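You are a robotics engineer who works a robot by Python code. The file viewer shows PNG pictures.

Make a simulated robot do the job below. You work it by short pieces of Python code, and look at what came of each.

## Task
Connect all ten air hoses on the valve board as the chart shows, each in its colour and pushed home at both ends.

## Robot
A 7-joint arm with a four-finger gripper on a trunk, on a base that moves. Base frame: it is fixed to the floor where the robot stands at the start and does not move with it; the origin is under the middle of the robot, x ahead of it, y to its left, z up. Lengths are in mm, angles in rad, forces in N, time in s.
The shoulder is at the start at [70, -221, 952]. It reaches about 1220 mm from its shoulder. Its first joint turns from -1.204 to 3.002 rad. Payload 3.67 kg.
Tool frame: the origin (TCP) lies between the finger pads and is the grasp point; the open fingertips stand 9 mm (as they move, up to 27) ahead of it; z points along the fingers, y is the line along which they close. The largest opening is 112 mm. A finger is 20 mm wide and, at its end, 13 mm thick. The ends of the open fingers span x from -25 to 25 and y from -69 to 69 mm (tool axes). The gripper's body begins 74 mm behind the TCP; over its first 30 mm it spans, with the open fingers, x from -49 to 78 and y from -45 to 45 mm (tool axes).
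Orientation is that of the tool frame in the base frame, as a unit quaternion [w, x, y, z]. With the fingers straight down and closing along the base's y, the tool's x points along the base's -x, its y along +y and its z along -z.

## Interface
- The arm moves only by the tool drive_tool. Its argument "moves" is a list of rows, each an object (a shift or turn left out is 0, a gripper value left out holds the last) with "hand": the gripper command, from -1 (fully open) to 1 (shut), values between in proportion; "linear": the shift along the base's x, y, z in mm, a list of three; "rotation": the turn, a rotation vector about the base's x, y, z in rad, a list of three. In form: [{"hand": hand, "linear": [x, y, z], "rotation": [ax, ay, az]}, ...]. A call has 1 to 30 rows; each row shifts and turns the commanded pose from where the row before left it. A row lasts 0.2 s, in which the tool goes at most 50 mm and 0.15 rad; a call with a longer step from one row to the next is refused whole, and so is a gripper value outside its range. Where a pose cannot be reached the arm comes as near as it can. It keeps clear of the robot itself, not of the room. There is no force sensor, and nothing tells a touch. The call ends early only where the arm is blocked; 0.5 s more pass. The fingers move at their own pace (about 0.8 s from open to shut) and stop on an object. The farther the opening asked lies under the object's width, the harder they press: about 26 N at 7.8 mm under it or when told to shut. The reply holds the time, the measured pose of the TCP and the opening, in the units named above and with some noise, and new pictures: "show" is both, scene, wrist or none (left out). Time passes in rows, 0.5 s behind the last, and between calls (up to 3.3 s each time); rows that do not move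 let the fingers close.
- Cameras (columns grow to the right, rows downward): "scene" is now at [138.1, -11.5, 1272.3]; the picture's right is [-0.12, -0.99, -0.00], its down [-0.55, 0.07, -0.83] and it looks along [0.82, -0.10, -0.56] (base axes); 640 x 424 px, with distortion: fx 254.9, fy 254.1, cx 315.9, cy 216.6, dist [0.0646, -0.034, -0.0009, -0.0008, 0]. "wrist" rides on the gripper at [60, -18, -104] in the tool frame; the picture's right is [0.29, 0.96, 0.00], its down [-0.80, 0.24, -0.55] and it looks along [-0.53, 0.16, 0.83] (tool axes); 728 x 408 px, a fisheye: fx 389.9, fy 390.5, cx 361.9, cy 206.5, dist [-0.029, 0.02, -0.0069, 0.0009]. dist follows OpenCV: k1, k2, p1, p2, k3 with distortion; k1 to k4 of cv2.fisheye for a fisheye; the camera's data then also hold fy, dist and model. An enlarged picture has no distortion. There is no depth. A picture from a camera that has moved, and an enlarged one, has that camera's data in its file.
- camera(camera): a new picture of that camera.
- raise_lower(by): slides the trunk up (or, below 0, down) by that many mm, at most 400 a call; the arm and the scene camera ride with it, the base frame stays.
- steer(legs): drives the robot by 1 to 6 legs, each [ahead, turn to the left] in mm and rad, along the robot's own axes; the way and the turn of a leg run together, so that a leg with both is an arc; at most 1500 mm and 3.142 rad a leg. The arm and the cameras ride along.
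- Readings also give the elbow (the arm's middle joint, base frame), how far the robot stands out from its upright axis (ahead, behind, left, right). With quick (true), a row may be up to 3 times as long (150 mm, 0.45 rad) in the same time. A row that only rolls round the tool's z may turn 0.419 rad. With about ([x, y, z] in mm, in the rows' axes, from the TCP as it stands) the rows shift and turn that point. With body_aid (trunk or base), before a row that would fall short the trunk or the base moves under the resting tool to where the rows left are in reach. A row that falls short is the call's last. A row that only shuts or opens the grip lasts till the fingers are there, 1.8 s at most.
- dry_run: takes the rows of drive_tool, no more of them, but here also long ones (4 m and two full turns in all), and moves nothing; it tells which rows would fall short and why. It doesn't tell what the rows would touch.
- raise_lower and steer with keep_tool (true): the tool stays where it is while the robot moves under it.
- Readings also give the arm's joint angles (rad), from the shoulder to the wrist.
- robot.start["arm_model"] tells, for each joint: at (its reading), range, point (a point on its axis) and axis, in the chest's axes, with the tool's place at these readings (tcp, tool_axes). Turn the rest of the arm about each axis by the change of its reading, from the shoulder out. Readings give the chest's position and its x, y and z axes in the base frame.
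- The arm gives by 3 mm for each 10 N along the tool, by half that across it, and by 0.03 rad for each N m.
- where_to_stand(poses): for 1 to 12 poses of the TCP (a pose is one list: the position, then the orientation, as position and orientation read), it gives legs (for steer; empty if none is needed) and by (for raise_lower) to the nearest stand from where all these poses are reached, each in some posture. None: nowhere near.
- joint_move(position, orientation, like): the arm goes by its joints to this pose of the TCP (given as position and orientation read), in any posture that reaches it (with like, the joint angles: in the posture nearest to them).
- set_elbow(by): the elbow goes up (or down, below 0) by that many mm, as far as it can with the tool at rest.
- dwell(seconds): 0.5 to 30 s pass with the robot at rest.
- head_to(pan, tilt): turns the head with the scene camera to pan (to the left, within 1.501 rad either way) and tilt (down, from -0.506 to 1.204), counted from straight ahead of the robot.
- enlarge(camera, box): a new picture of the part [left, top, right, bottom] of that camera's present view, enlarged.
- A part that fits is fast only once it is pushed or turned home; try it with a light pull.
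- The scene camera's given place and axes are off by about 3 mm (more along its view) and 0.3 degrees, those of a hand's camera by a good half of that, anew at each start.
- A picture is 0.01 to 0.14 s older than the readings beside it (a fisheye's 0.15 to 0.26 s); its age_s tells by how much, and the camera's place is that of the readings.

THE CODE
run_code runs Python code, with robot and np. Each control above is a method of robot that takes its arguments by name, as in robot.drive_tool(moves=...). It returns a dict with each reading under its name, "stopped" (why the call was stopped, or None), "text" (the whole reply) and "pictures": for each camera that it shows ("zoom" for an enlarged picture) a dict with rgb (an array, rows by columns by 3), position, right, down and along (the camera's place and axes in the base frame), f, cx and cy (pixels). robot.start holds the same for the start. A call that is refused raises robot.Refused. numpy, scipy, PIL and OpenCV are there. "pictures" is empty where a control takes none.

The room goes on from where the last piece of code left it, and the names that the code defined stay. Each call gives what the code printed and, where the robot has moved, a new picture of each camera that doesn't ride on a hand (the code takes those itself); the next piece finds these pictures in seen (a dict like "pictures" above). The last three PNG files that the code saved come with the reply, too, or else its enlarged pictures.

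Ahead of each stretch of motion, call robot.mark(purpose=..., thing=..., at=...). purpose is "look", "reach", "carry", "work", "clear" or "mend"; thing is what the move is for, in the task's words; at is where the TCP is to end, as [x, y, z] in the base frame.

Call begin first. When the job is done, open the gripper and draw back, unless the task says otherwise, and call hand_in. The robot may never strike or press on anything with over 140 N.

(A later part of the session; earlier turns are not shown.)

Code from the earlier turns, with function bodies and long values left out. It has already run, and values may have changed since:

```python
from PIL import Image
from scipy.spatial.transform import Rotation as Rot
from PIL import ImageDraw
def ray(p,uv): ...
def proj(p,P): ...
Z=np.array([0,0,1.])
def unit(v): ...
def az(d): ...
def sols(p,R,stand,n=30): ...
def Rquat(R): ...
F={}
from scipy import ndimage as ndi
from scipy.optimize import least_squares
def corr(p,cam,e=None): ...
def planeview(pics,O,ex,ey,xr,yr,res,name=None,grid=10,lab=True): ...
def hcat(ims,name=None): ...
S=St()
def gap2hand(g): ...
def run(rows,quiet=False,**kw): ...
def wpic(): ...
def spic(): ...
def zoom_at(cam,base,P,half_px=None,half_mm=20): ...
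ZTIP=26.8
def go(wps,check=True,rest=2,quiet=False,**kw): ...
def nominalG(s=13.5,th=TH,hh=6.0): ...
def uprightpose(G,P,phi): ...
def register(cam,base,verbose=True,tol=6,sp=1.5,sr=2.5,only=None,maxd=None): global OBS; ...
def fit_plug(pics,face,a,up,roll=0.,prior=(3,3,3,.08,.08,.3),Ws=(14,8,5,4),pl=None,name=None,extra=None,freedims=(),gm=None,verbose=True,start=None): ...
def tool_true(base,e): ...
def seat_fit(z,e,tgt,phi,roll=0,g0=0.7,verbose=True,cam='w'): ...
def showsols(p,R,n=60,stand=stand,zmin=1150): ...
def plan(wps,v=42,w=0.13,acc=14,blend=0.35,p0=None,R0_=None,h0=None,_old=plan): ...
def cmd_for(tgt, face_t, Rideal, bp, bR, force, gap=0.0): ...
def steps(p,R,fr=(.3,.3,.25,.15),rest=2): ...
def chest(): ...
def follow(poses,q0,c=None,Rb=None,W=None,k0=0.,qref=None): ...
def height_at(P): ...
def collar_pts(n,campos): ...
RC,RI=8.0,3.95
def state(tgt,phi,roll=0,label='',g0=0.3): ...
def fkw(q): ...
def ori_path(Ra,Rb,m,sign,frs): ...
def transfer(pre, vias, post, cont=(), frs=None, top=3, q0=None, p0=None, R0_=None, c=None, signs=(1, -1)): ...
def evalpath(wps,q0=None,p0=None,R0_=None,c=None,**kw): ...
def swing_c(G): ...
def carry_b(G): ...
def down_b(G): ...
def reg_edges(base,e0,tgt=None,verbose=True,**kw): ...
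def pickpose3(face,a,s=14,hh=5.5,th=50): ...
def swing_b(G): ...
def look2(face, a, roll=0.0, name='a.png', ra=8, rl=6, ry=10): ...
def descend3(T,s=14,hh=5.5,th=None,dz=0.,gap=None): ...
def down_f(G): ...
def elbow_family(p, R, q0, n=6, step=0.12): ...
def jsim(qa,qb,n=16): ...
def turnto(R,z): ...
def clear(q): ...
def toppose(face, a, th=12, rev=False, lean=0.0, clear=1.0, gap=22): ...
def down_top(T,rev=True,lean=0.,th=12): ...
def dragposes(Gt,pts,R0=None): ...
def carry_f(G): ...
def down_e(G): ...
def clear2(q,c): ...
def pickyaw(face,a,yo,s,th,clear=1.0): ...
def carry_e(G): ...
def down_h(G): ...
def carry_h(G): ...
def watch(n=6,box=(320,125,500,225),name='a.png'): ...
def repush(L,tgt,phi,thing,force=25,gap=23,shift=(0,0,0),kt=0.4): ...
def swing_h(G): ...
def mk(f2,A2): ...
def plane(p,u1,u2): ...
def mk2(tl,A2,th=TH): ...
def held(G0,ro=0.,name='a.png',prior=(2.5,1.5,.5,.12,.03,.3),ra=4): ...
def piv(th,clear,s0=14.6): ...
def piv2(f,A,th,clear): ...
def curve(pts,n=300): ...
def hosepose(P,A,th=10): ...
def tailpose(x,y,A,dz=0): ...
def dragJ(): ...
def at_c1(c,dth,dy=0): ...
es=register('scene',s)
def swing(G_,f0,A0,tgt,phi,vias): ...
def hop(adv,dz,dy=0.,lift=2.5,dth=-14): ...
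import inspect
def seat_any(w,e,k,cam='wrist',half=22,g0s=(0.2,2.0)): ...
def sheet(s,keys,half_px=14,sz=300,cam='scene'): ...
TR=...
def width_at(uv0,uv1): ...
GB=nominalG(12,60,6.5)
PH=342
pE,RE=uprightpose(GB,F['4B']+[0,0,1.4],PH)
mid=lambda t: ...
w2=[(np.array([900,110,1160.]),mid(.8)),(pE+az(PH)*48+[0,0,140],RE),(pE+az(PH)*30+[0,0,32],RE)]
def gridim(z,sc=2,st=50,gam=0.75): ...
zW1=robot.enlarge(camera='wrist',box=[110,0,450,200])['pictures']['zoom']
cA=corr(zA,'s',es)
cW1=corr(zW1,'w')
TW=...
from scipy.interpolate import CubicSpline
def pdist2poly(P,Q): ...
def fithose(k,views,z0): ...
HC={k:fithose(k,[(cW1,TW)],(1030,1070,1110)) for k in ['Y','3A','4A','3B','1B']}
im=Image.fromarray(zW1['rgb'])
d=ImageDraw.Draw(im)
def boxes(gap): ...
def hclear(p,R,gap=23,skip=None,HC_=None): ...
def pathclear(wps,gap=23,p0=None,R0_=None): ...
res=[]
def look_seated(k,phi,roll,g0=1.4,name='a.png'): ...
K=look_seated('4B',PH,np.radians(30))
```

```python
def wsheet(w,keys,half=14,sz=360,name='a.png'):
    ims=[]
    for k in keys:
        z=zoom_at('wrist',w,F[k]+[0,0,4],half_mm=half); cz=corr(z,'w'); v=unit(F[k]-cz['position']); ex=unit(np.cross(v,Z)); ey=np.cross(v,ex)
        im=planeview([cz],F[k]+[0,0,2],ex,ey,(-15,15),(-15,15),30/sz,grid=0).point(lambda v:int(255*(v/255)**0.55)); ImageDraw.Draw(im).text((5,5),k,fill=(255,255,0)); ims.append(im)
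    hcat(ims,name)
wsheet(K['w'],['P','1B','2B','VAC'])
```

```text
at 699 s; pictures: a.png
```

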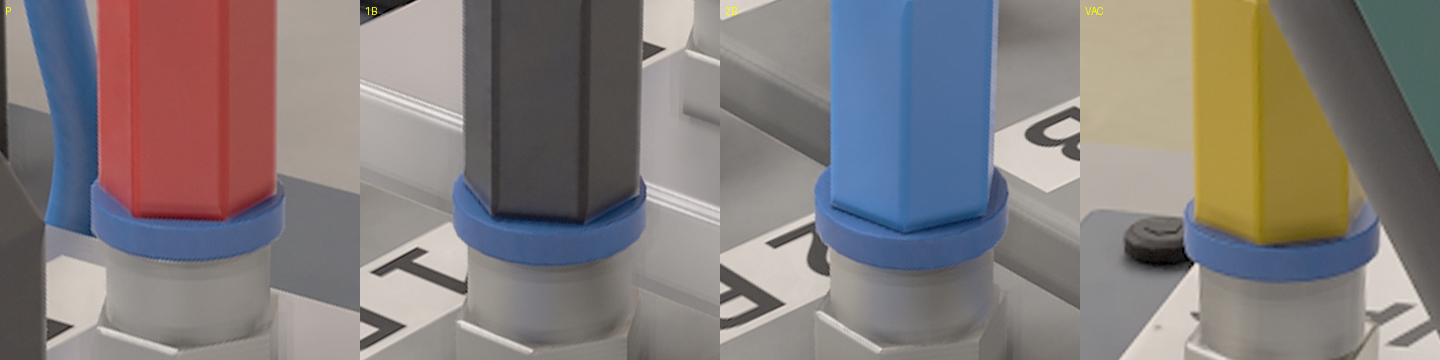

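```python
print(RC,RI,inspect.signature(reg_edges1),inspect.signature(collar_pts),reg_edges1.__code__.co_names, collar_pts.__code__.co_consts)
def relgap(w,k,cam='wrist',half=20,show=True,e=None):
    # collar: front arcs of its upper and lower rim; plug: model edges; both in one enlarged picture
    z=zoom_at(cam,w,F[k]+[0,0,8],half_mm=half); cz=corr(z,cam[0],e); o=cz['position']; v=unit(F[k]-o); vh=unit(v*[1,1,0]); ex=np.cross(vh,Z); a0=np.degrees(np.arctan2(-vh[1],-vh[0]))
    I=ndi.gaussian_filter(z['rgb'].astype(float),(1,1,0)); Sm=I.sum(2)+15; bl=(I[...,2]-I[...,0])/Sm
    T=np.arange(-60,61,6); ring=np.array([az(a0+t) for t in T])
    def samp(P): u=proj(cz,P); return ndi.map_coordinates(bl,[u[:,1],u[:,0]],order=1,mode='nearest')
    best=None
    for dx in np.arange(-3,3.01,.15):
        for dz in np.arange(-4,4.01,.1):
            C=F[k]+ex*dx+Z*dz; P=C+RC*ring-Z*3.0
            sc=(samp(P+Z*.3)-samp(P-Z*.3)).mean()
            sd=np.array([C+s_*ex*RC-Z*h for s_ in(1,-1) for h in(.5,1.5,2.5)]); n=np.repeat([ex,-ex],3,0); sc+=0.5*(samp(sd-n*.3)-samp(sd+n*.3)).mean()
            if best is None or sc>best[0]: best=(sc,C)
    C=best[1]; bb=None
    for g0 in (0.1,1.5):
        for ro in np.radians([0,15,30,45]):
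            try: gg=fit_plug([cz],C+[0,0,g0],-Z,az(0),ro,name='',prior=(3,.15,.15,.03,.03,.3),Ws=(16,10,6,4,4),gm=lambda P:P[:,2]>C[2]-2.5,verbose=False)
            except Exception: continue
            if bb is None or gg['inl']>bb['inl']: bb=gg; im=S.fitims[0]
    print(k,'gap %.2f'%(bb['face'][2]-C[2]),'inl',bb['inl'],'collar shift',np.round(C-F[k],1),'score %.2f'%best[0],'elev %.0f'%np.degrees(np.arcsin(-v[2])))
    return im
hcat([relgap(K['w'],k) for k in ['P','1B','2B','4B']],'a.png')
```

```text
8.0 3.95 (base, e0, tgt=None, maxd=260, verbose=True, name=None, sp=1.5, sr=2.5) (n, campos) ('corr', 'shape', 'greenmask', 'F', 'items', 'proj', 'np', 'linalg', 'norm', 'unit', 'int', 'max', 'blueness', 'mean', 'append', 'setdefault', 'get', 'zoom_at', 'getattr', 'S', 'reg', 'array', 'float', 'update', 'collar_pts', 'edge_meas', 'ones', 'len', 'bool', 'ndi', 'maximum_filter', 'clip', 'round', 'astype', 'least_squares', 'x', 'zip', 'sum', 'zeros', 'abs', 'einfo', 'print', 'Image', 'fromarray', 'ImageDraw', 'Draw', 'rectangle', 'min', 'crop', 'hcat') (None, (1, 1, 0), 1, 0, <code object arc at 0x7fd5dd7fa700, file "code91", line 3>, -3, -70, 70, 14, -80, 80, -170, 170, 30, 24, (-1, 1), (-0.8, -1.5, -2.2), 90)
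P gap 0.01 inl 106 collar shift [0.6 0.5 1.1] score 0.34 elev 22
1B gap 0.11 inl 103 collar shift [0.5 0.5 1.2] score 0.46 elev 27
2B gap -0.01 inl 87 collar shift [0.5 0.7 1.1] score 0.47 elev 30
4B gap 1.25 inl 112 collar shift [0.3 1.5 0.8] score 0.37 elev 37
at 699 s; pictures: a.png
```

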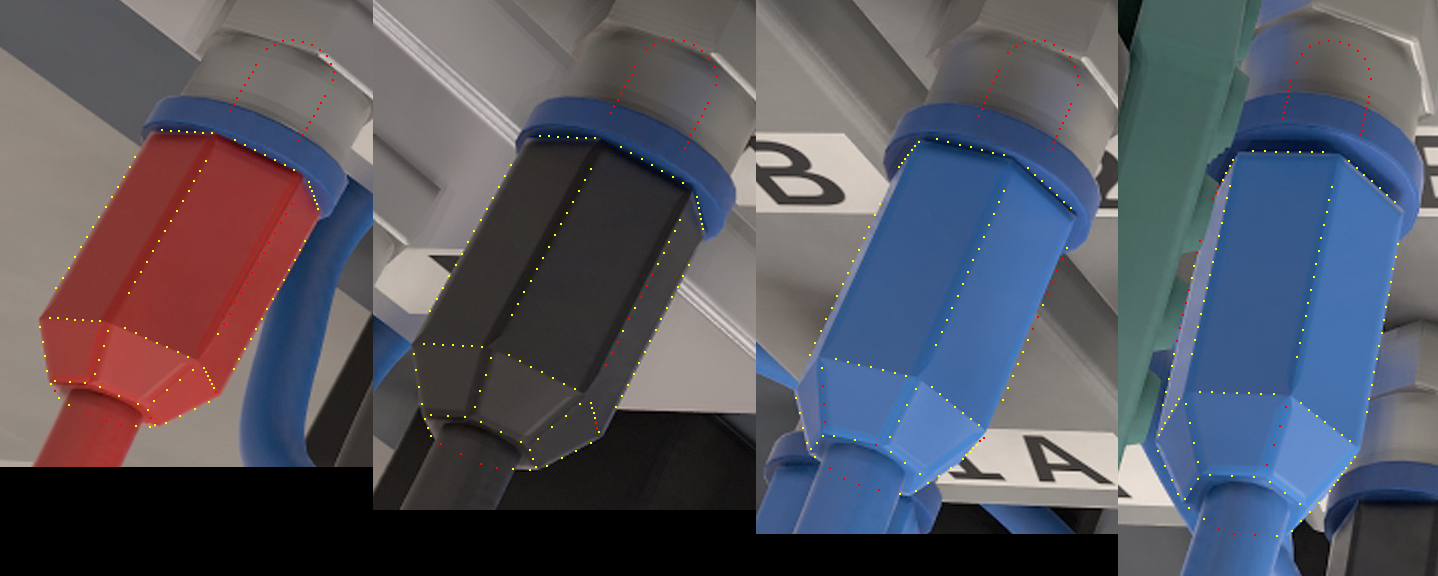

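```python
PH=337
pE,RE=uprightpose(GB,F['4B']+[0,0,1.4],PH)
bp=K['tp']-S.p; bR=K['tR']@S.R.T
go([(pE-bp+az(PH)*8+[0,0,6],bR.T@RE),(pE-bp,bR.T@RE)],v=20,acc=9)
K=look_seated('4B',PH,np.radians(30)); print(GB['face'])
```

```text
t 700.0 pos [950.1, 184.6, 946.1] err [1.47 1.84 5.42] [-10.73  -3.81   0.65] gap 23.1 q [1.92 0.79 0.71 1.67 2.32 1.22 0.96] elbow [750.5, -120.5, 1407.5] chest z 1302.2
edges ['1B 24/30', '2B 25/30', '3A 0/0', '4A 9/10', '4B 27/29', '5A 0/0'] e [ 0.42 -0.98  0.25 -0.27  0.41 -0.04]
4B face-collar [-0.05  0.22  1.32] tilt [-0.36 -0.91] inl 81
roll 32.70047019733576 tool-cmd [2.42 1.99 5.78] [-8.96 -1.87  4.15] face in tool [-12.37   0.56  36.23]
[-13.37   0.    33.94]
at 700 s; pictures: scene, a.png
```

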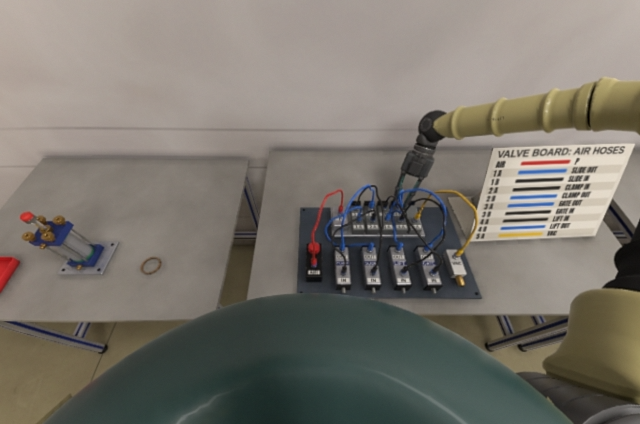

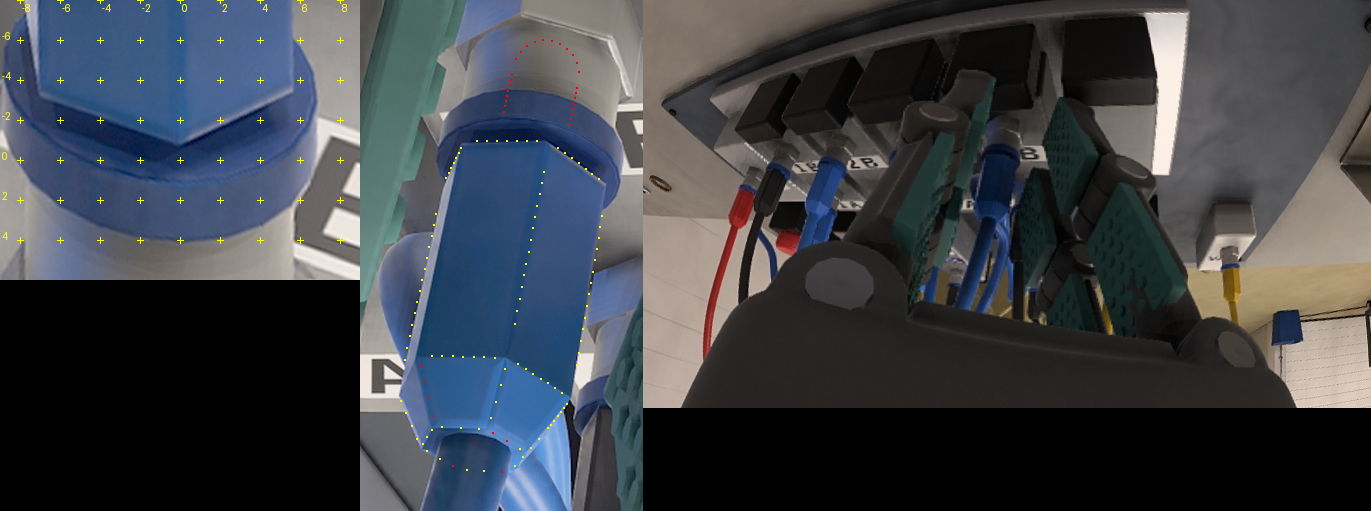

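```python
def close_and_push(K,k,phi,thing,shift,force=24,gap=23):
    run([{'linear':list(shift),'hand':gap2hand(20)},{'hand':1.0},{'hand':1.0}])
    st=state(k,phi,K['gg']['roll'],'gripped')
    L=dict(tp=S.tp,tR=S.tR,ab=-Z,g=dict(face=S.face_t.copy(),roll=K['gg']['roll']))
    if S.last['finger_gap']<11 or S.last['finger_gap']>16.5: print('odd grip'); hcat([st,Image.fromarray(S.w['rgb'])],'a.png'); return L
    repush(L,k,phi,thing,force=force,gap=gap); return L
L=close_and_push(K,'4B',PH,'blue hose 4B - LIFT OUT, plug at 4B',(S.R[:,1]*0.5+[0,0,-1.5]).tolist())
```

```text
t 700.9 pos [947.7, 182.6, 945.0] err [-0.73  0.3   5.82] [-6.97 -2.09 -2.54] gap 13.0 q [1.92 0.79 0.71 1.67 2.32 1.22 0.96] elbow [752.0, -120.2, 1402.3] chest z 1302.1
gripped gap 1.41 inl 71 tool-cmd [1.23 1.5  6.55] rot [-6.24  0.16  0.78] face in tool [-11.7   -0.43  34.99]
t 702.0 pos [947.2, 183.0, 944.6] err [ 0.24 -0.04 13.13] [-12.7    2.11  -3.97] gap 13.0 q [1.92 0.79 0.71 1.67 2.3  1.2  0.98] elbow [750.4, -119.4, 1407.7] chest z 1302.2
push gap 0.94 inl 61 tool-cmd [ 2.1   1.23 13.86] rot [-10.16   3.01  -1.83] face in tool [-11.61  -0.25  34.43]
NOT HOME
at 702 s; pictures: scene, a.png
```

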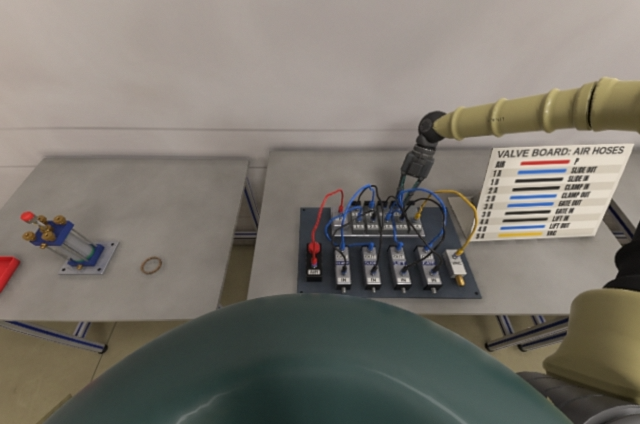

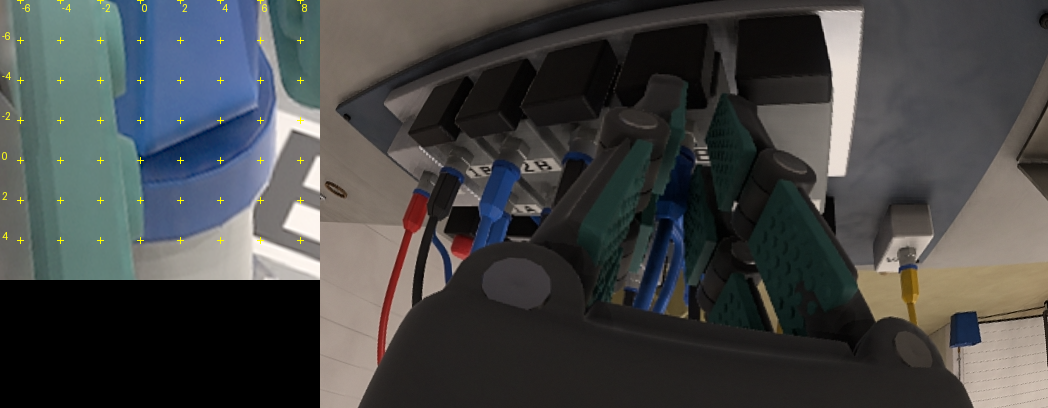

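```python
print('C2',S.tp+S.tR@[25,0,ZTIP],'C1',S.tp+S.tR@[-25,0,ZTIP])
z=robot.enlarge(camera='wrist',box=[280,10,460,190])['pictures']['zoom']; gridim(z,sc=1,gam=0.5).save('a.png'); cz4=corr(z,'w')
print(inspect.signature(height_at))
# coil top: compare the first side view (scene) and this view on planes of several heights
ims=[]
for h in (897,901,905,909):
    ims.append(planeview([cz4],np.array([F['4B'][0],F['4B'][1],h]),az(-83.5),-az(6.5),(-40,40),(-70,0),0.25,grid=10).point(lambda v:int(255*(v/255)**0.5)))
ims2=[planeview([cW1],np.array([F['4B'][0],F['4B'][1],h]),az(-83.5),-az(6.5),(-40,40),(-70,0),0.25,grid=10).point(lambda v:int(255*(v/255)**0.5)) for h in (897,901,905,909)]
ims3=[planeview([cA],np.array([F['4B'][0],F['4B'][1],h]),az(-83.5),-az(6.5),(-40,40),(-70,0),0.25,grid=10).point(lambda v:int(255*(v/255)**0.5)) for h in (897,901,905,909)]
W=Image.new('RGB',(1280,840))
for j,row in enumerate((ims,ims2,ims3)):
    for i,im in enumerate(row): W.paste(im,(320*i,280*j))
W.save('b.png')
```

```text
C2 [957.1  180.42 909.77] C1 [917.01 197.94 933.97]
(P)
at 702 s; pictures: a.png, b.png
```

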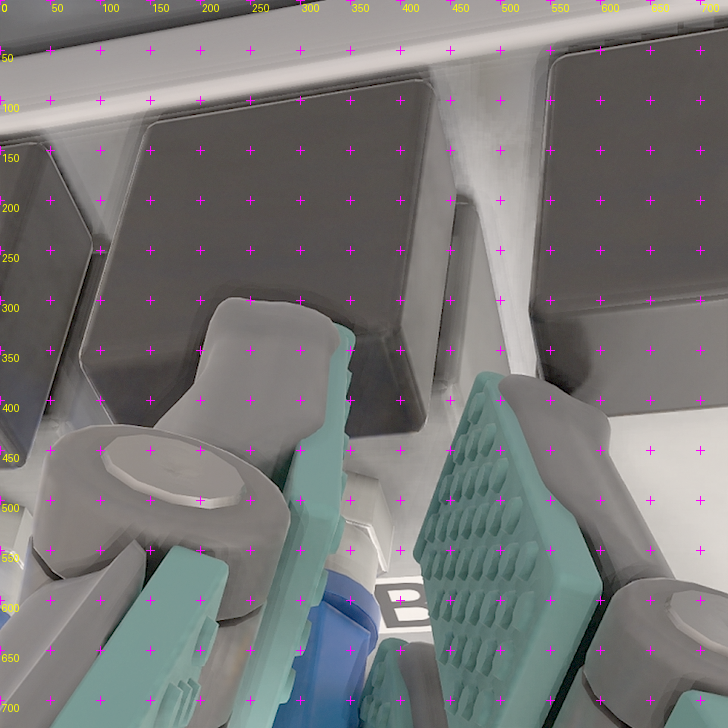

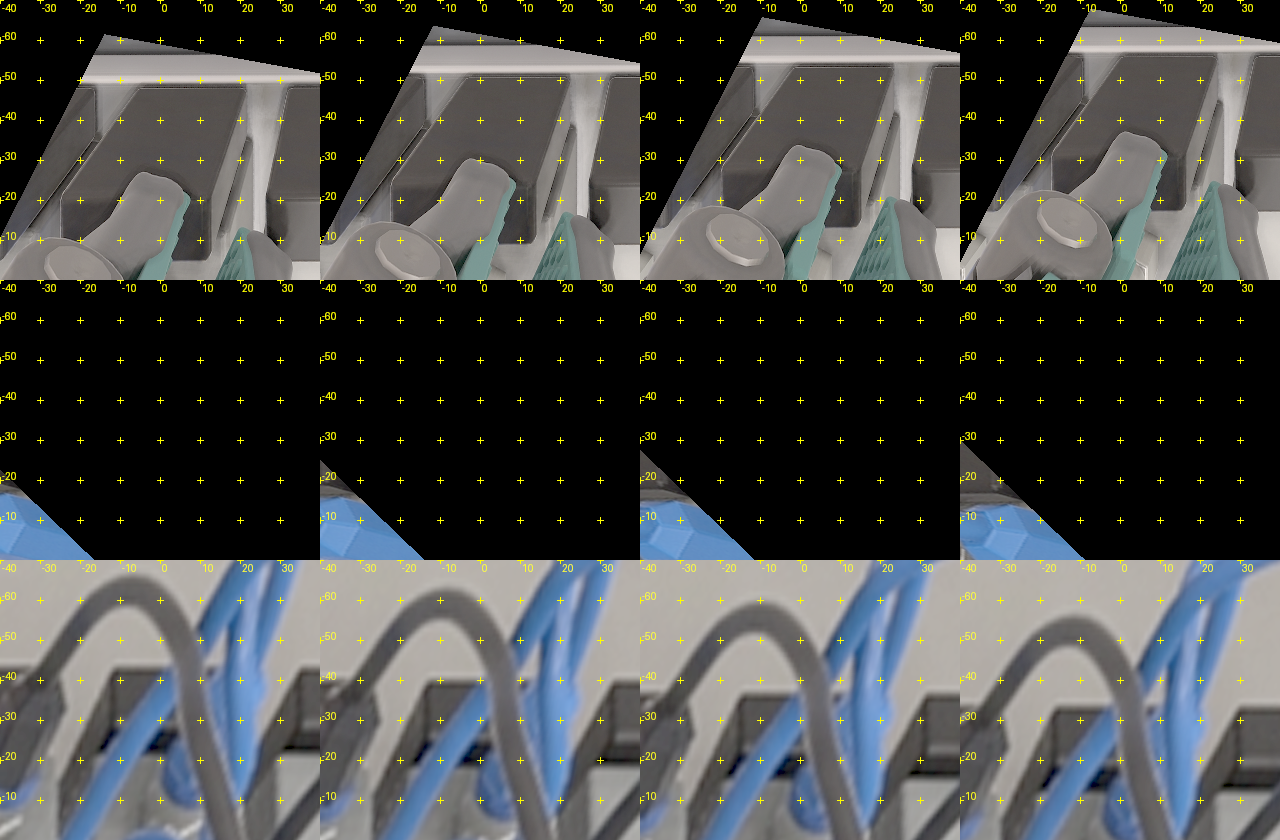

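```python
GB=nominalG(13.0,67,6.0); pE,RE=uprightpose(GB,F['4B']+[0,0,1.0],PH)
tgt,Rid,bp,bR,phi,roll=S.ins; p,R=cmd_for(tgt,S.face_t,Rid,bp,bR,4)
print(hclear(pE,RE))
run(steps(p,R,fr=(.6,.4),rest=0)+[{'hand':gap2hand(21)}])
go([(pE-[1.5,1.5,5.0],bR.T@RE)],v=15,w=0.07,acc=8)
K=look_seated('4B',PH,np.radians(30),g0=1.0); print(GB['face'],'C2',K['tp']+K['tR']@[25,0,ZTIP])
```

```text
{'Y': 36, '3A': 59, '4A': 37, '3B': 22, '1B': 95, '4B': 8}
t 702.9 pos [948.5, 184.2, 944.6] err [0.61 1.36 8.32] [-17.69  -7.01  -2.05] gap 21.6 q [1.92 0.79 0.71 1.67 2.31 1.21 0.97] elbow [750.4, -119.4, 1407.7] chest z 1301.7
t 704.1 pos [947.3, 184.7, 945.8] err [-0.82  1.85  2.02] [-8.04 -0.1  -0.28] gap 21.1 q [1.97 0.8  0.68 1.74 2.21 1.11 1.04] elbow [740.9, -122.3, 1424.8] chest z 1301.4
edges ['1B 22/32', '2B 17/22', '4A 7/8', '4B 12/16', '5A 0/0'] e [-0.62  0.01 -1.61 -0.39  1.11 -2.82]
4B face-collar [0.28 1.24 0.16] tilt [ 0.46 -0.33] inl 74
roll 32.30767825905821 tool-cmd [0.16 3.21 0.74] [-4.76 -1.36  4.48] face in tool [-14.22  -0.25  32.6 ]
[-14.4    0.    36.42] C2 [959.9  181.25 910.08]
at 704 s; pictures: scene, a.png
```

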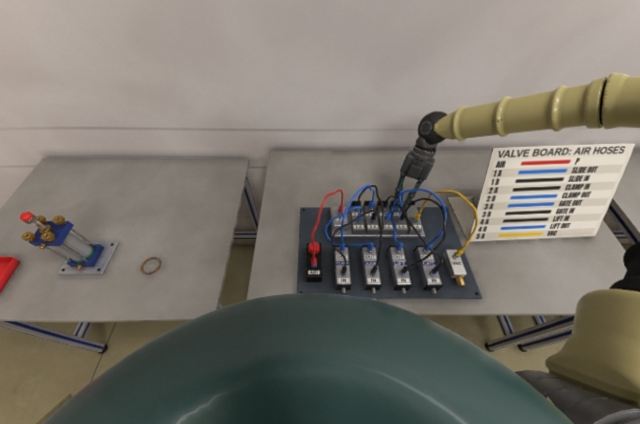

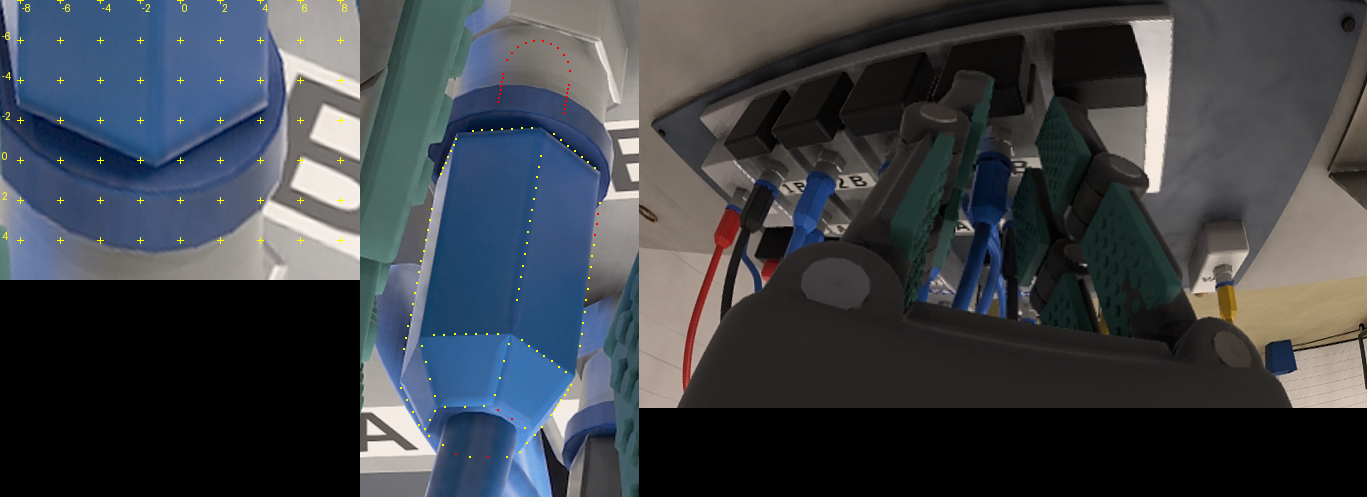

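```python
run([{'linear':[0,0,3.5]},{'linear':[0,0,2.0]},{}])
K=look_seated('4B',PH,np.radians(32),g0=1.0); print(GB['face'],'C2',K['tp']+K['tR']@[25,0,ZTIP])
relgap(K['w'],'4B');
```

```text
t 704.9 pos [948.4, 185.1, 951.6] err [0.28 2.25 2.32] [-5.73 -0.58  1.25] gap 21.1 q [1.98 0.8  0.68 1.75 2.21 1.12 1.04] elbow [739.9, -128.7, 1425.3] chest z 1301.4
edges ['1B 27/33', '2B 14/23', '4A 8/10', '4B 14/18'] e [-0.65  0.74 -0.25 -0.92  0.78 -3.5 ]
4B face-collar [0.27 1.3  0.03] tilt [ 0.44 -0.19] inl 75
roll 32.68913010808501 tool-cmd [-0.17  3.81  1.95] [-2.75 -0.24  5.33] face in tool [-11.01   0.16  38.73]
[-14.4    0.    36.42] C2 [959.53 181.93 916.78]
4B gap 0.79 inl 103 collar shift [ 0.2  1.  -1.3] score 0.34 elev 41
at 705 s; pictures: scene, a.png
```

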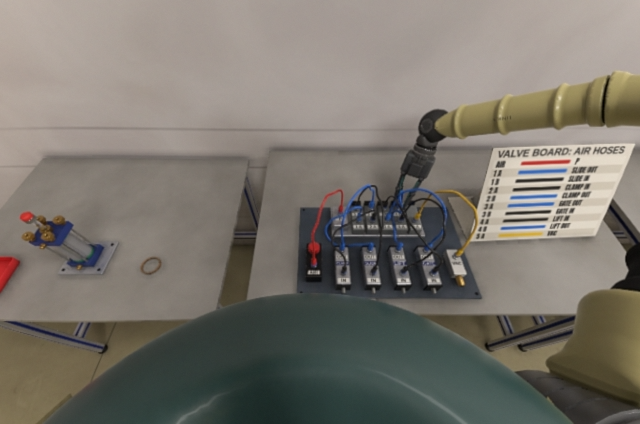

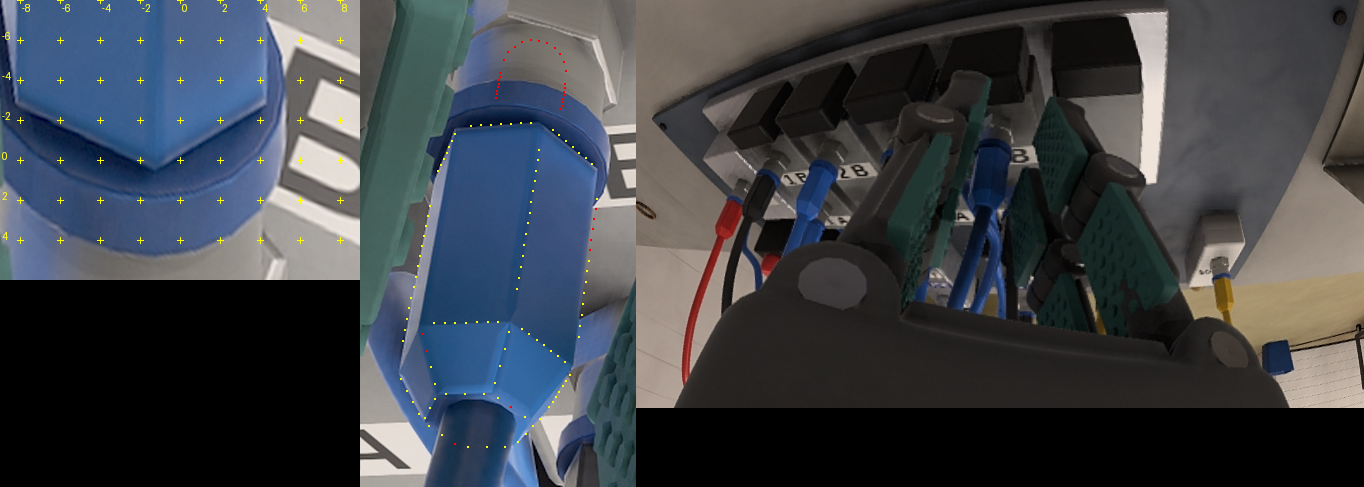

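```python
def rel_push(k,phi,roll,face_t,tR,g_now,force):
    tp=F[k]+[0,0,g_now]-tR@face_t; bp=tp-S.p; bR=tR@S.R.T; S.face_t=face_t.copy(); S.ins=(k,tR,bp,bR,phi,roll)
    p1,R1_=cmd_for(k,face_t,tR,bp,bR,force); print('push by',p1-S.p)
    run(steps(p1,R1_,fr=(.4,.35,.25),rest=2))
def ease_open(gap=23):
    tgt,Rid,bp,bR,phi,roll=S.ins; p,R=cmd_for(tgt,S.face_t,Rid,bp,bR,5)
    run(steps(p,R,fr=(.6,.4),rest=0)+[{'hand':gap2hand(gap)},{}])
ft=K['tR'].T@(K['gg']['face']-K['tp'])+K['tR'].T@[0,0,1.5]; ft[1]=0
run([{'linear':[0,0,-2.0],'hand':gap2hand(18)},{'hand':1.0},{'hand':1.0}])
if 11<S.last['finger_gap']<16.5:
    rel_push('4B',PH,K['gg']['roll'],ft,K['tR'],0.8,27)
    st=state('4B',PH,K['gg']['roll'],'push'); print('C2',S.tp+S.tR@[25,0,ZTIP]); hcat([st,Image.fromarray(S.w['rgb'])],'a.png')
```

```text
t 705.8 pos [947.1, 184.0, 950.7] err [-1.02  1.15  3.42] [-8.04 -0.1  -0.28] gap 13.2 q [1.98 0.8  0.68 1.74 2.22 1.12 1.04] elbow [740.7, -121.3, 1427.7] chest z 1301.5
push by [-1.34  0.57 -8.28]
t 706.9 pos [947.1, 184.1, 950.5] err [ 0.32  0.68 11.5 ] [ 1.76 13.99  3.35] gap 13.2 q [1.98 0.8  0.68 1.75 2.21 1.12 1.03] elbow [741.8, -127.0, 1426.0] chest z 1302.6
push gap 0.18 inl 61 tool-cmd [ 1.47  2.02 11.22] rot [ 2.99 14.28  7.17] face in tool [-12.17   0.29  37.82]
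C2 [959.99 180.66 915.82]
at 707 s; pictures: scene, a.png
```

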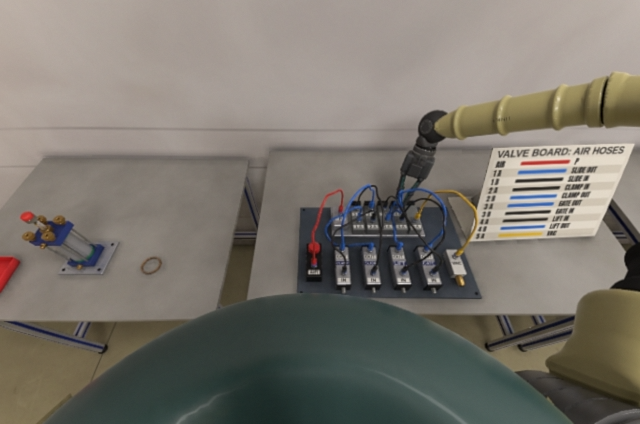

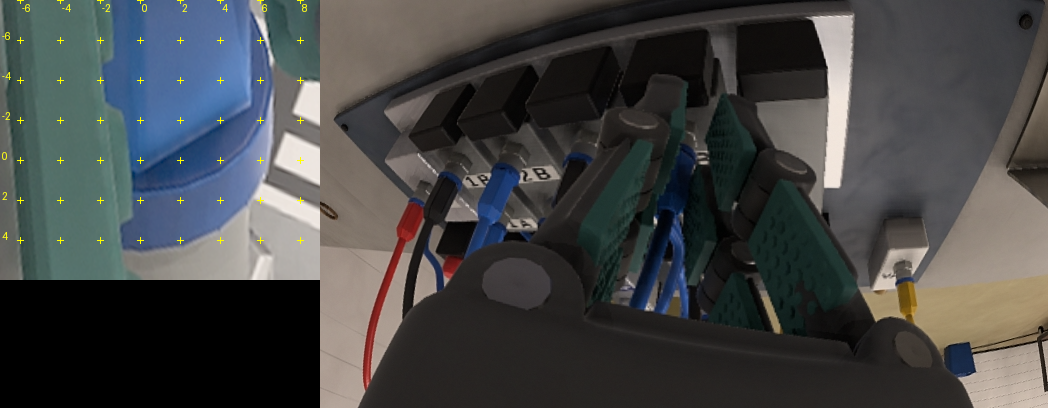

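```python
run([{'linear':[-0.3,0.1,-2.5]},{},{}])
st=state('4B',PH,K['gg']['roll'],'push')
ease_open(23)
w=wpic(); im=relgap(w,'4B'); st2=state('4B',PH,K['gg']['roll'],'released'); hcat([st,st2,im],'a.png')
```

```text
t 707.6 pos [947.3, 184.1, 950.3] err [ 0.82  0.58 13.8 ] [ 2.9  15.75  7.28] gap 13.2 q [1.97 0.8  0.68 1.74 2.21 1.12 1.03] elbow [743.9, -124.4, 1423.1] chest z 1302.6
push gap 0.38 inl 51 tool-cmd [ 1.96  1.95 13.6 ] rot [ 4.7  17.23  8.28] face in tool [-12.43   0.89  37.67]
t 708.7 pos [948.4, 185.2, 946.9] err [-0.63  1.77  1.84] [-0.12 -1.75 -3.94] gap 23.4 q [1.97 0.8  0.68 1.75 2.21 1.11 1.04] elbow [737.2, -125.2, 1426.8] chest z 1301.1
4B gap -0.06 inl 107 collar shift [0.3 1.  0.3] score 0.40 elev 40
released gap 0.06 inl 94 tool-cmd [-0.2   1.04  2.78] rot [ 1.96 -3.07 -2.79] face in tool [-13.8    0.04  36.07]
at 709 s; pictures: scene, a.png
```

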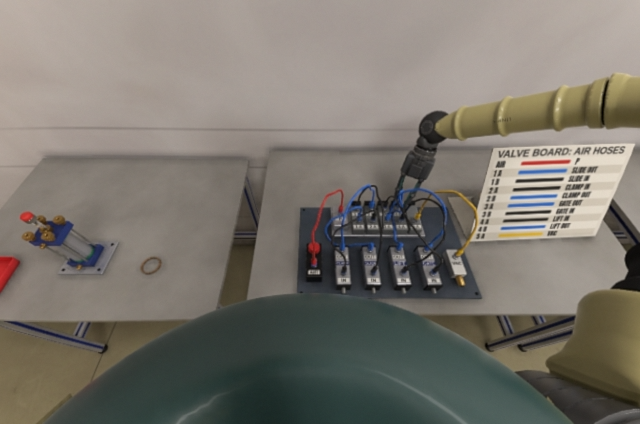

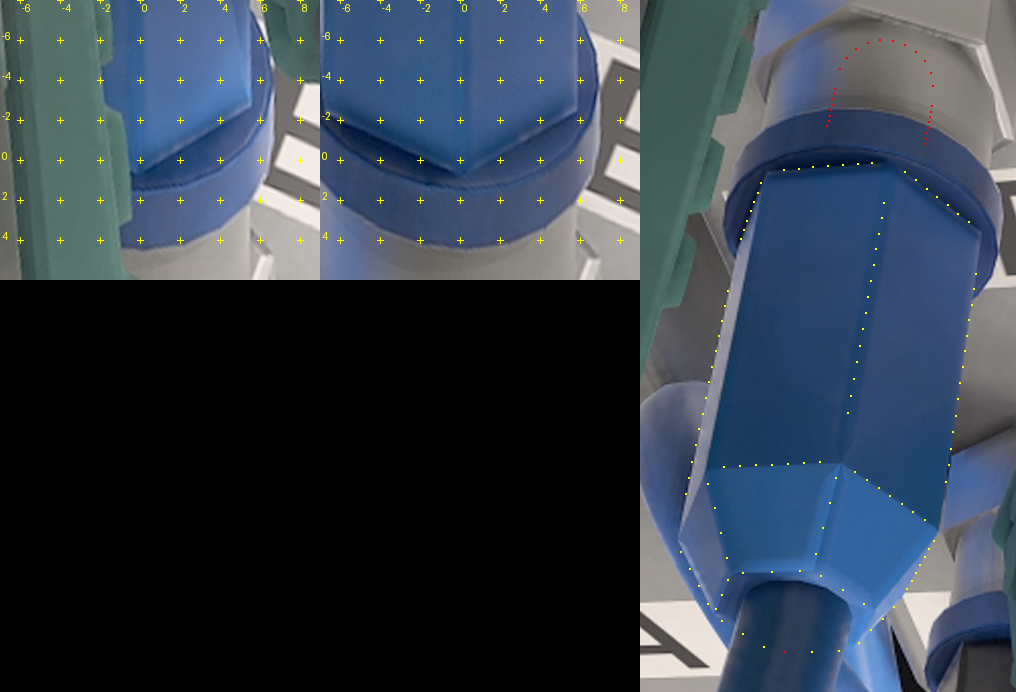

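```python
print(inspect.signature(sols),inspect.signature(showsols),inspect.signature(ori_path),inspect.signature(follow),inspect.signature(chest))
for phi in (150,157,163,170):
    for th in (45,50,55,60):
        Gx=nominalG(13,th,5.0); p,R=uprightpose(Gx,F['LIFT OUT']+[0,0,1.4],phi)
        print(phi,th,hclear(p,R),'C2 z',round((p+R@[25,0,ZTIP])[2]))
GL=nominalG(13,55,5.0); pL,RL=uprightpose(GL,F['LIFT OUT']+[0,0,1.4],160)
print(robot.where_to_stand(poses=[list(pL)+list(Rquat(RL)),list(pL-RL[:,2]*200)+list(Rquat(RL))])['text'])
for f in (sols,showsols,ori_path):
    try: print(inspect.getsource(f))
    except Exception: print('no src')
```

```text
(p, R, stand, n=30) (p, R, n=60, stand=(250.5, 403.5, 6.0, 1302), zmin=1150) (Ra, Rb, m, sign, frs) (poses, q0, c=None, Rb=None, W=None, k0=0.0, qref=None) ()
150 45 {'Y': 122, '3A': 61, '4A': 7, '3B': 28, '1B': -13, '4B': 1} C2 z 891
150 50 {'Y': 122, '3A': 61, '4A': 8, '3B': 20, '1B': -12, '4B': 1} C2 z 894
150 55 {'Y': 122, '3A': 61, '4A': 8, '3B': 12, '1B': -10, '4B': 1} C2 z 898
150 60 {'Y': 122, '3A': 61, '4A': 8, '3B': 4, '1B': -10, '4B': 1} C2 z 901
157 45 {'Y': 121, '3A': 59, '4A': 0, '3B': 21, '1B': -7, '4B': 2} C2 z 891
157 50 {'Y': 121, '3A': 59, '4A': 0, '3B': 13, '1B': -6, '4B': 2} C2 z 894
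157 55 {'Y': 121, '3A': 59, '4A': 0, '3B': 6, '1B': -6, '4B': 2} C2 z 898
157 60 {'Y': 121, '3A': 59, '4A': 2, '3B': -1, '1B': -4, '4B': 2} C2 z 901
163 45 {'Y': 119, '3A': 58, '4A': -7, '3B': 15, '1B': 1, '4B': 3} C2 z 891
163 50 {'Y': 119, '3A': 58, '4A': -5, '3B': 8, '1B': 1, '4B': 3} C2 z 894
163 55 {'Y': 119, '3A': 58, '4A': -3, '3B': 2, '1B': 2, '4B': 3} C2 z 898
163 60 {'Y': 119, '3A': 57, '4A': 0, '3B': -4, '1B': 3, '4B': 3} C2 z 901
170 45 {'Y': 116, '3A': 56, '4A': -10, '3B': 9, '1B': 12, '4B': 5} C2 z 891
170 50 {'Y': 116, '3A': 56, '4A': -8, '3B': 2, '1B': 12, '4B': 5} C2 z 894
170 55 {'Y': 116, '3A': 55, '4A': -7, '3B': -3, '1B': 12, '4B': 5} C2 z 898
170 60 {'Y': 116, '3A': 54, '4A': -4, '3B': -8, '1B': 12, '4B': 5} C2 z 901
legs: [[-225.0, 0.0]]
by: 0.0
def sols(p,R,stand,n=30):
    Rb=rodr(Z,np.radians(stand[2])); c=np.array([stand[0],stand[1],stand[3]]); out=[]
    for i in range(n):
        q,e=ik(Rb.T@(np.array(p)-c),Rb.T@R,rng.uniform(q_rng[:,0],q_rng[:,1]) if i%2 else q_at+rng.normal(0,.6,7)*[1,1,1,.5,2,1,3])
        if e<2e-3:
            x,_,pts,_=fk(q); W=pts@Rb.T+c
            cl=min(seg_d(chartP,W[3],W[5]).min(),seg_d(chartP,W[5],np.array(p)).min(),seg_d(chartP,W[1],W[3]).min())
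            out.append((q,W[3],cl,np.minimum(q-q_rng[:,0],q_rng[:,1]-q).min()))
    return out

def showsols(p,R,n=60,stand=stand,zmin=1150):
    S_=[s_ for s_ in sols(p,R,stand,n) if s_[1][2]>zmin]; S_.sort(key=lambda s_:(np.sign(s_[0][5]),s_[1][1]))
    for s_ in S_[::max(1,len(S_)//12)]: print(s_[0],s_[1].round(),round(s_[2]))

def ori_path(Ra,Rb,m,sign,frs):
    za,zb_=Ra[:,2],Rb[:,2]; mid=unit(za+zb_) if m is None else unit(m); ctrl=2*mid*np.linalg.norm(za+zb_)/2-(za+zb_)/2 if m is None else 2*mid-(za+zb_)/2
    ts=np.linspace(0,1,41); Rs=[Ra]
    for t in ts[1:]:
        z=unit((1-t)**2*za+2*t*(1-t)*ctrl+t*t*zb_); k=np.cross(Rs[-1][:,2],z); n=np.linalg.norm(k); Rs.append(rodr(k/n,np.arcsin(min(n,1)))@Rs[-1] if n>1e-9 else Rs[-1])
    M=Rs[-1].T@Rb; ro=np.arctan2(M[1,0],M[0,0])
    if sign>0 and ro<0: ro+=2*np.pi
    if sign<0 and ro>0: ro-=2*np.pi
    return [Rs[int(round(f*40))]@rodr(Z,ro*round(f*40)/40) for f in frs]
at 709 s; pictures: scene
```

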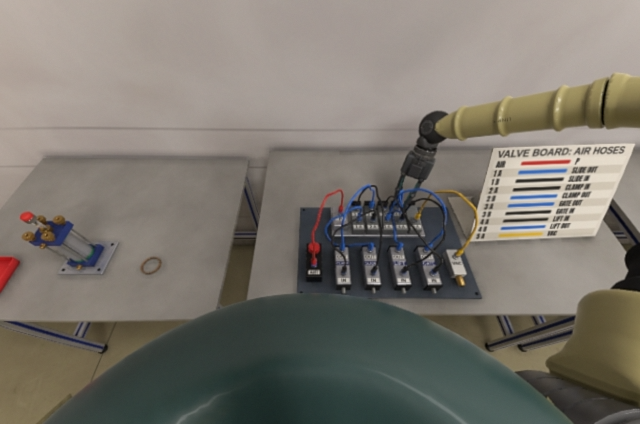

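```python
PL_=160; GL=nominalG(13,55,5.0); pL,RL=uprightpose(GL,F['LIFT OUT']+[0,0,1.4],PL_)
r1=[(S.p+az(PH)*28+[0,0,26],S.R),(S.p+az(PH)*45+[0,0,120],S.R),(S.p+az(PH)*25+[0,0,230],S.R)]
c1,qs1,i1=evalpath(r1); print(i1,qs1[-1],pathclear(r1))
c0,Rb0=chest(); hd=Rb0[:,0]
opts={}
for back in (250,320,390):
  for mir in (0,1):
    R_=RL@np.diag([-1,-1,1.]) if mir else RL
    post=[(pL-RL[:,2]*210+[0,0,20],R_),(pL-RL[:,2]*120+[0,0,8],R_),(pL-RL[:,2]*45,R_),(pL,R_)]
    print('back',back,'mir',mir)
    opts[back,mir]=transfer([],[],post,top=2,q0=qs1[-1],p0=r1[-1][0]-hd*back,R0_=S.R,c=c0-hd*back)
```

```text
{'rows': 8, 'miss': 0.1, 'chart': 96, 'low': 122, 'mar': 0.51, 'dq': 0.06, 'elbow': [684, -143, 1512]} [2.25 0.83 0.75 1.71 2.35 1.44 1.05] {'Y': 43, '3A': 67, '4A': 45, '3B': 29, '1B': 104, '4B': 9}
back 250 mir 0
33 -1 [-0.07 -0.31 -0.95] [ 1.93  0.68  0.69  2.09  0.83  1.12 -0.99] {'rows': 29, 'miss': 0.1, 'chart': 240, 'low': 191, 'mar': 0.13, 'dq': 0.1, 'elbow': [529, -99, 1423]} []
33 -1 [-0.23 -0.57 -0.79] [ 1.89  0.71  0.75  2.09  0.82  1.16 -1.03] {'rows': 29, 'miss': 0.1, 'chart': 239, 'low': 191, 'mar': 0.13, 'dq': 0.11, 'elbow': [525, -114, 1405]} []
back 250 mir 1
18 -1 None [2.06 0.52 0.5  2.09 0.85 0.97 2.3 ] {'rows': 14, 'miss': 0.1, 'chart': 247, 'low': 191, 'mar': 0.12, 'dq': 0.23, 'elbow': [540, -34, 1488]} []
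19 1 [ 0.26 -0.3  -0.92] [2.06 0.52 0.5  2.09 0.85 0.97 2.3 ] {'rows': 15, 'miss': 0.1, 'chart': 244, 'low': 191, 'mar': 0.12, 'dq': 0.22, 'elbow': [540, -33, 1489]} []
back 320 mir 0
33 -1 [-0.07 -0.31 -0.95] [ 1.9   0.63  0.73  1.93  0.91  1.05 -1.1 ] {'rows': 29, 'miss': 0.1, 'chart': 289, 'low': 191, 'mar': 0.29, 'dq': 0.11, 'elbow': [473, -86, 1417]} []
33 -1 [-0.23 -0.57 -0.79] [ 1.87  0.66  0.78  1.93  0.89  1.08 -1.14] {'rows': 29, 'miss': 0.1, 'chart': 288, 'low': 191, 'mar': 0.24, 'dq': 0.12, 'elbow': [470, -98, 1401]} []
back 320 mir 1
17 -1 None [2.04 0.48 0.51 1.93 0.95 0.88 2.19] {'rows': 14, 'miss': 0.1, 'chart': 294, 'low': 191, 'mar': 0.28, 'dq': 0.21, 'elbow': [482, -19, 1483]} []
18 1 [ 0.26 -0.3  -0.92] [2.03 0.48 0.51 1.93 0.95 0.89 2.18] {'rows': 15, 'miss': 0.1, 'chart': 292, 'low': 191, 'mar': 0.28, 'dq': 0.2, 'elbow': [482, -21, 1482]} []
back 390 mir 0
33 -1 [-0.07 -0.31 -0.95] [ 1.87  0.58  0.76  1.75  0.99  0.98 -1.22] {'rows': 29, 'miss': 0.1, 'chart': 301, 'low': 191, 'mar': 0.45, 'dq': 0.11, 'elbow': [419, -67, 1407]} []
33 -1 [-0.23 -0.57 -0.79] [ 1.84  0.61  0.81  1.75  0.97  1.02 -1.25] {'rows': 29, 'miss': 0.1, 'chart': 301, 'low': 191, 'mar': 0.23, 'dq': 0.12, 'elbow': [417, -78, 1393]} []
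back 390 mir 1
17 -1 None [2.   0.42 0.52 1.75 1.06 0.8  2.06] {'rows': 14, 'miss': 0.1, 'chart': 301, 'low': 191, 'mar': 0.44, 'dq': 0.2, 'elbow': [426, 2, 1473]} []
18 1 [ 0.26 -0.3  -0.92] [1.99 0.43 0.53 1.75 1.06 0.81 2.05] {'rows': 15, 'miss': 0.1, 'chart': 301, 'low': 191, 'mar': 0.44, 'dq': 0.17, 'elbow': [426, -3, 1469]} []
at 709 s; pictures: none, as the robot has not moved
```

```python
robot.mark(purpose='clear',thing='blue hose 4B - LIFT OUT, plug at 4B',at=r1[-1][0].tolist())
go(r1,v=36)
z=robot.enlarge(camera='scene',box=[330,60,520,300])['pictures']['zoom']; wv2=wpic()
hcat([Image.fromarray(z['rgb']),Image.fromarray(wv2['rgb'])],'a.png')
```

```text
t 711.3 pos [970.5, 172.8, 1178.2] err [-1.55 -0.86  3.14] [-8.64  1.56  2.32] gap 23.4 q [2.25 0.84 0.76 1.71 2.34 1.45 1.06] elbow [681.9, -146.4, 1513.8] chest z 1303.7
at 711 s; pictures: scene, a.png
```

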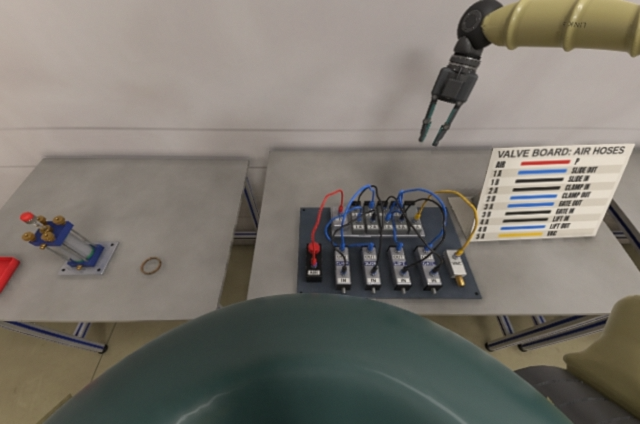

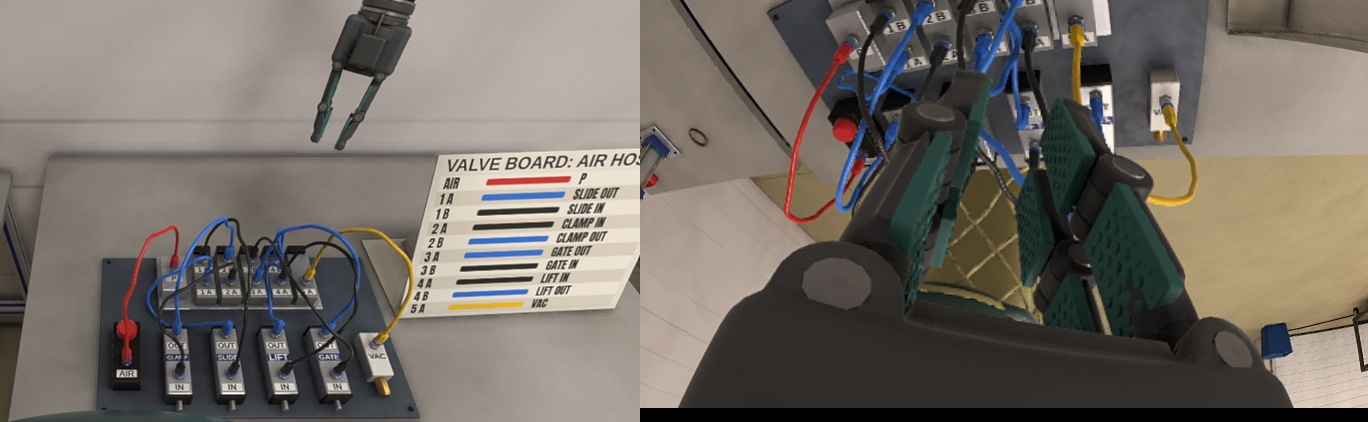

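```python
s=spic()
z=robot.enlarge(camera='scene',box=[462,135,640,250])['pictures']['zoom']; Image.fromarray(z['rgb']).resize((1280,844),Image.LANCZOS).save('a.png')
ims=[]
for k in ['AIR','CLAMP OUT','SLIDE OUT','LIFT OUT','GATE OUT','VAC','CLAMP IN','SLIDE IN','LIFT IN','GATE IN','1A','2A','3A','4A','5A']:
    try: ims.append(relgap(s,k,cam='scene',e=es).resize((180,260)))
    except Exception as ex: print(k,ex)
W=Image.new('RGB',(180*8,520))
for i,im in enumerate(ims): W.paste(im,(180*(i%8),260*(i//8)))
W.save('b.png')
zA2=robot.enlarge(camera='scene',box=[365,175,485,295])['pictures']['zoom']; gridim(zA2).save('c.png')
```

```text
AIR gap 1.80 inl 114 collar shift [-0.1  0.6 -0.6] score 0.09 elev 65
CLAMP OUT gap -0.26 inl 111 collar shift [0.  0.1 0.6] score 0.15 elev 61
SLIDE OUT gap -0.59 inl 126 collar shift [ 0.   0.  -0.1] score 0.16 elev 59
LIFT OUT gap 1.21 inl 110 collar shift [ 0.   0.  -0.1] score 0.16 elev 57
GATE OUT gap -0.33 inl 111 collar shift [ 0.1  0.1 -0.3] score 0.15 elev 54
VAC gap -0.03 inl 117 collar shift [ 0.   0.  -0.2] score 0.16 elev 51
CLAMP IN gap 0.30 inl 138 collar shift [0.  0.  0.4] score 0.12 elev 66
SLIDE IN gap 0.74 inl 105 collar shift [ 0.   0.  -0.4] score 0.14 elev 63
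LIFT IN gap 0.16 inl 102 collar shift [ 0.   0.  -0.4] score 0.15 elev 60
GATE IN gap 0.22 inl 94 collar shift [-0.1 -0.1 -0.3] score 0.18 elev 57
1A gap -0.45 inl 95 collar shift [0.1 0.3 0.5] score 0.12 elev 54
2A gap 0.03 inl 101 collar shift [0.  0.1 0.3] score 0.16 elev 53
3A gap -0.36 inl 110 collar shift [-0.1 -0.1  0.3] score 0.16 elev 52
4A gap 0.24 inl 97 collar shift [-0.1 -0.1  0.2] score 0.17 elev 51
5A gap -0.18 inl 119 collar shift [-0.1 -0.3 -0.3] score 0.12 elev 50
at 711 s; pictures: a.png, b.png, c.png
```

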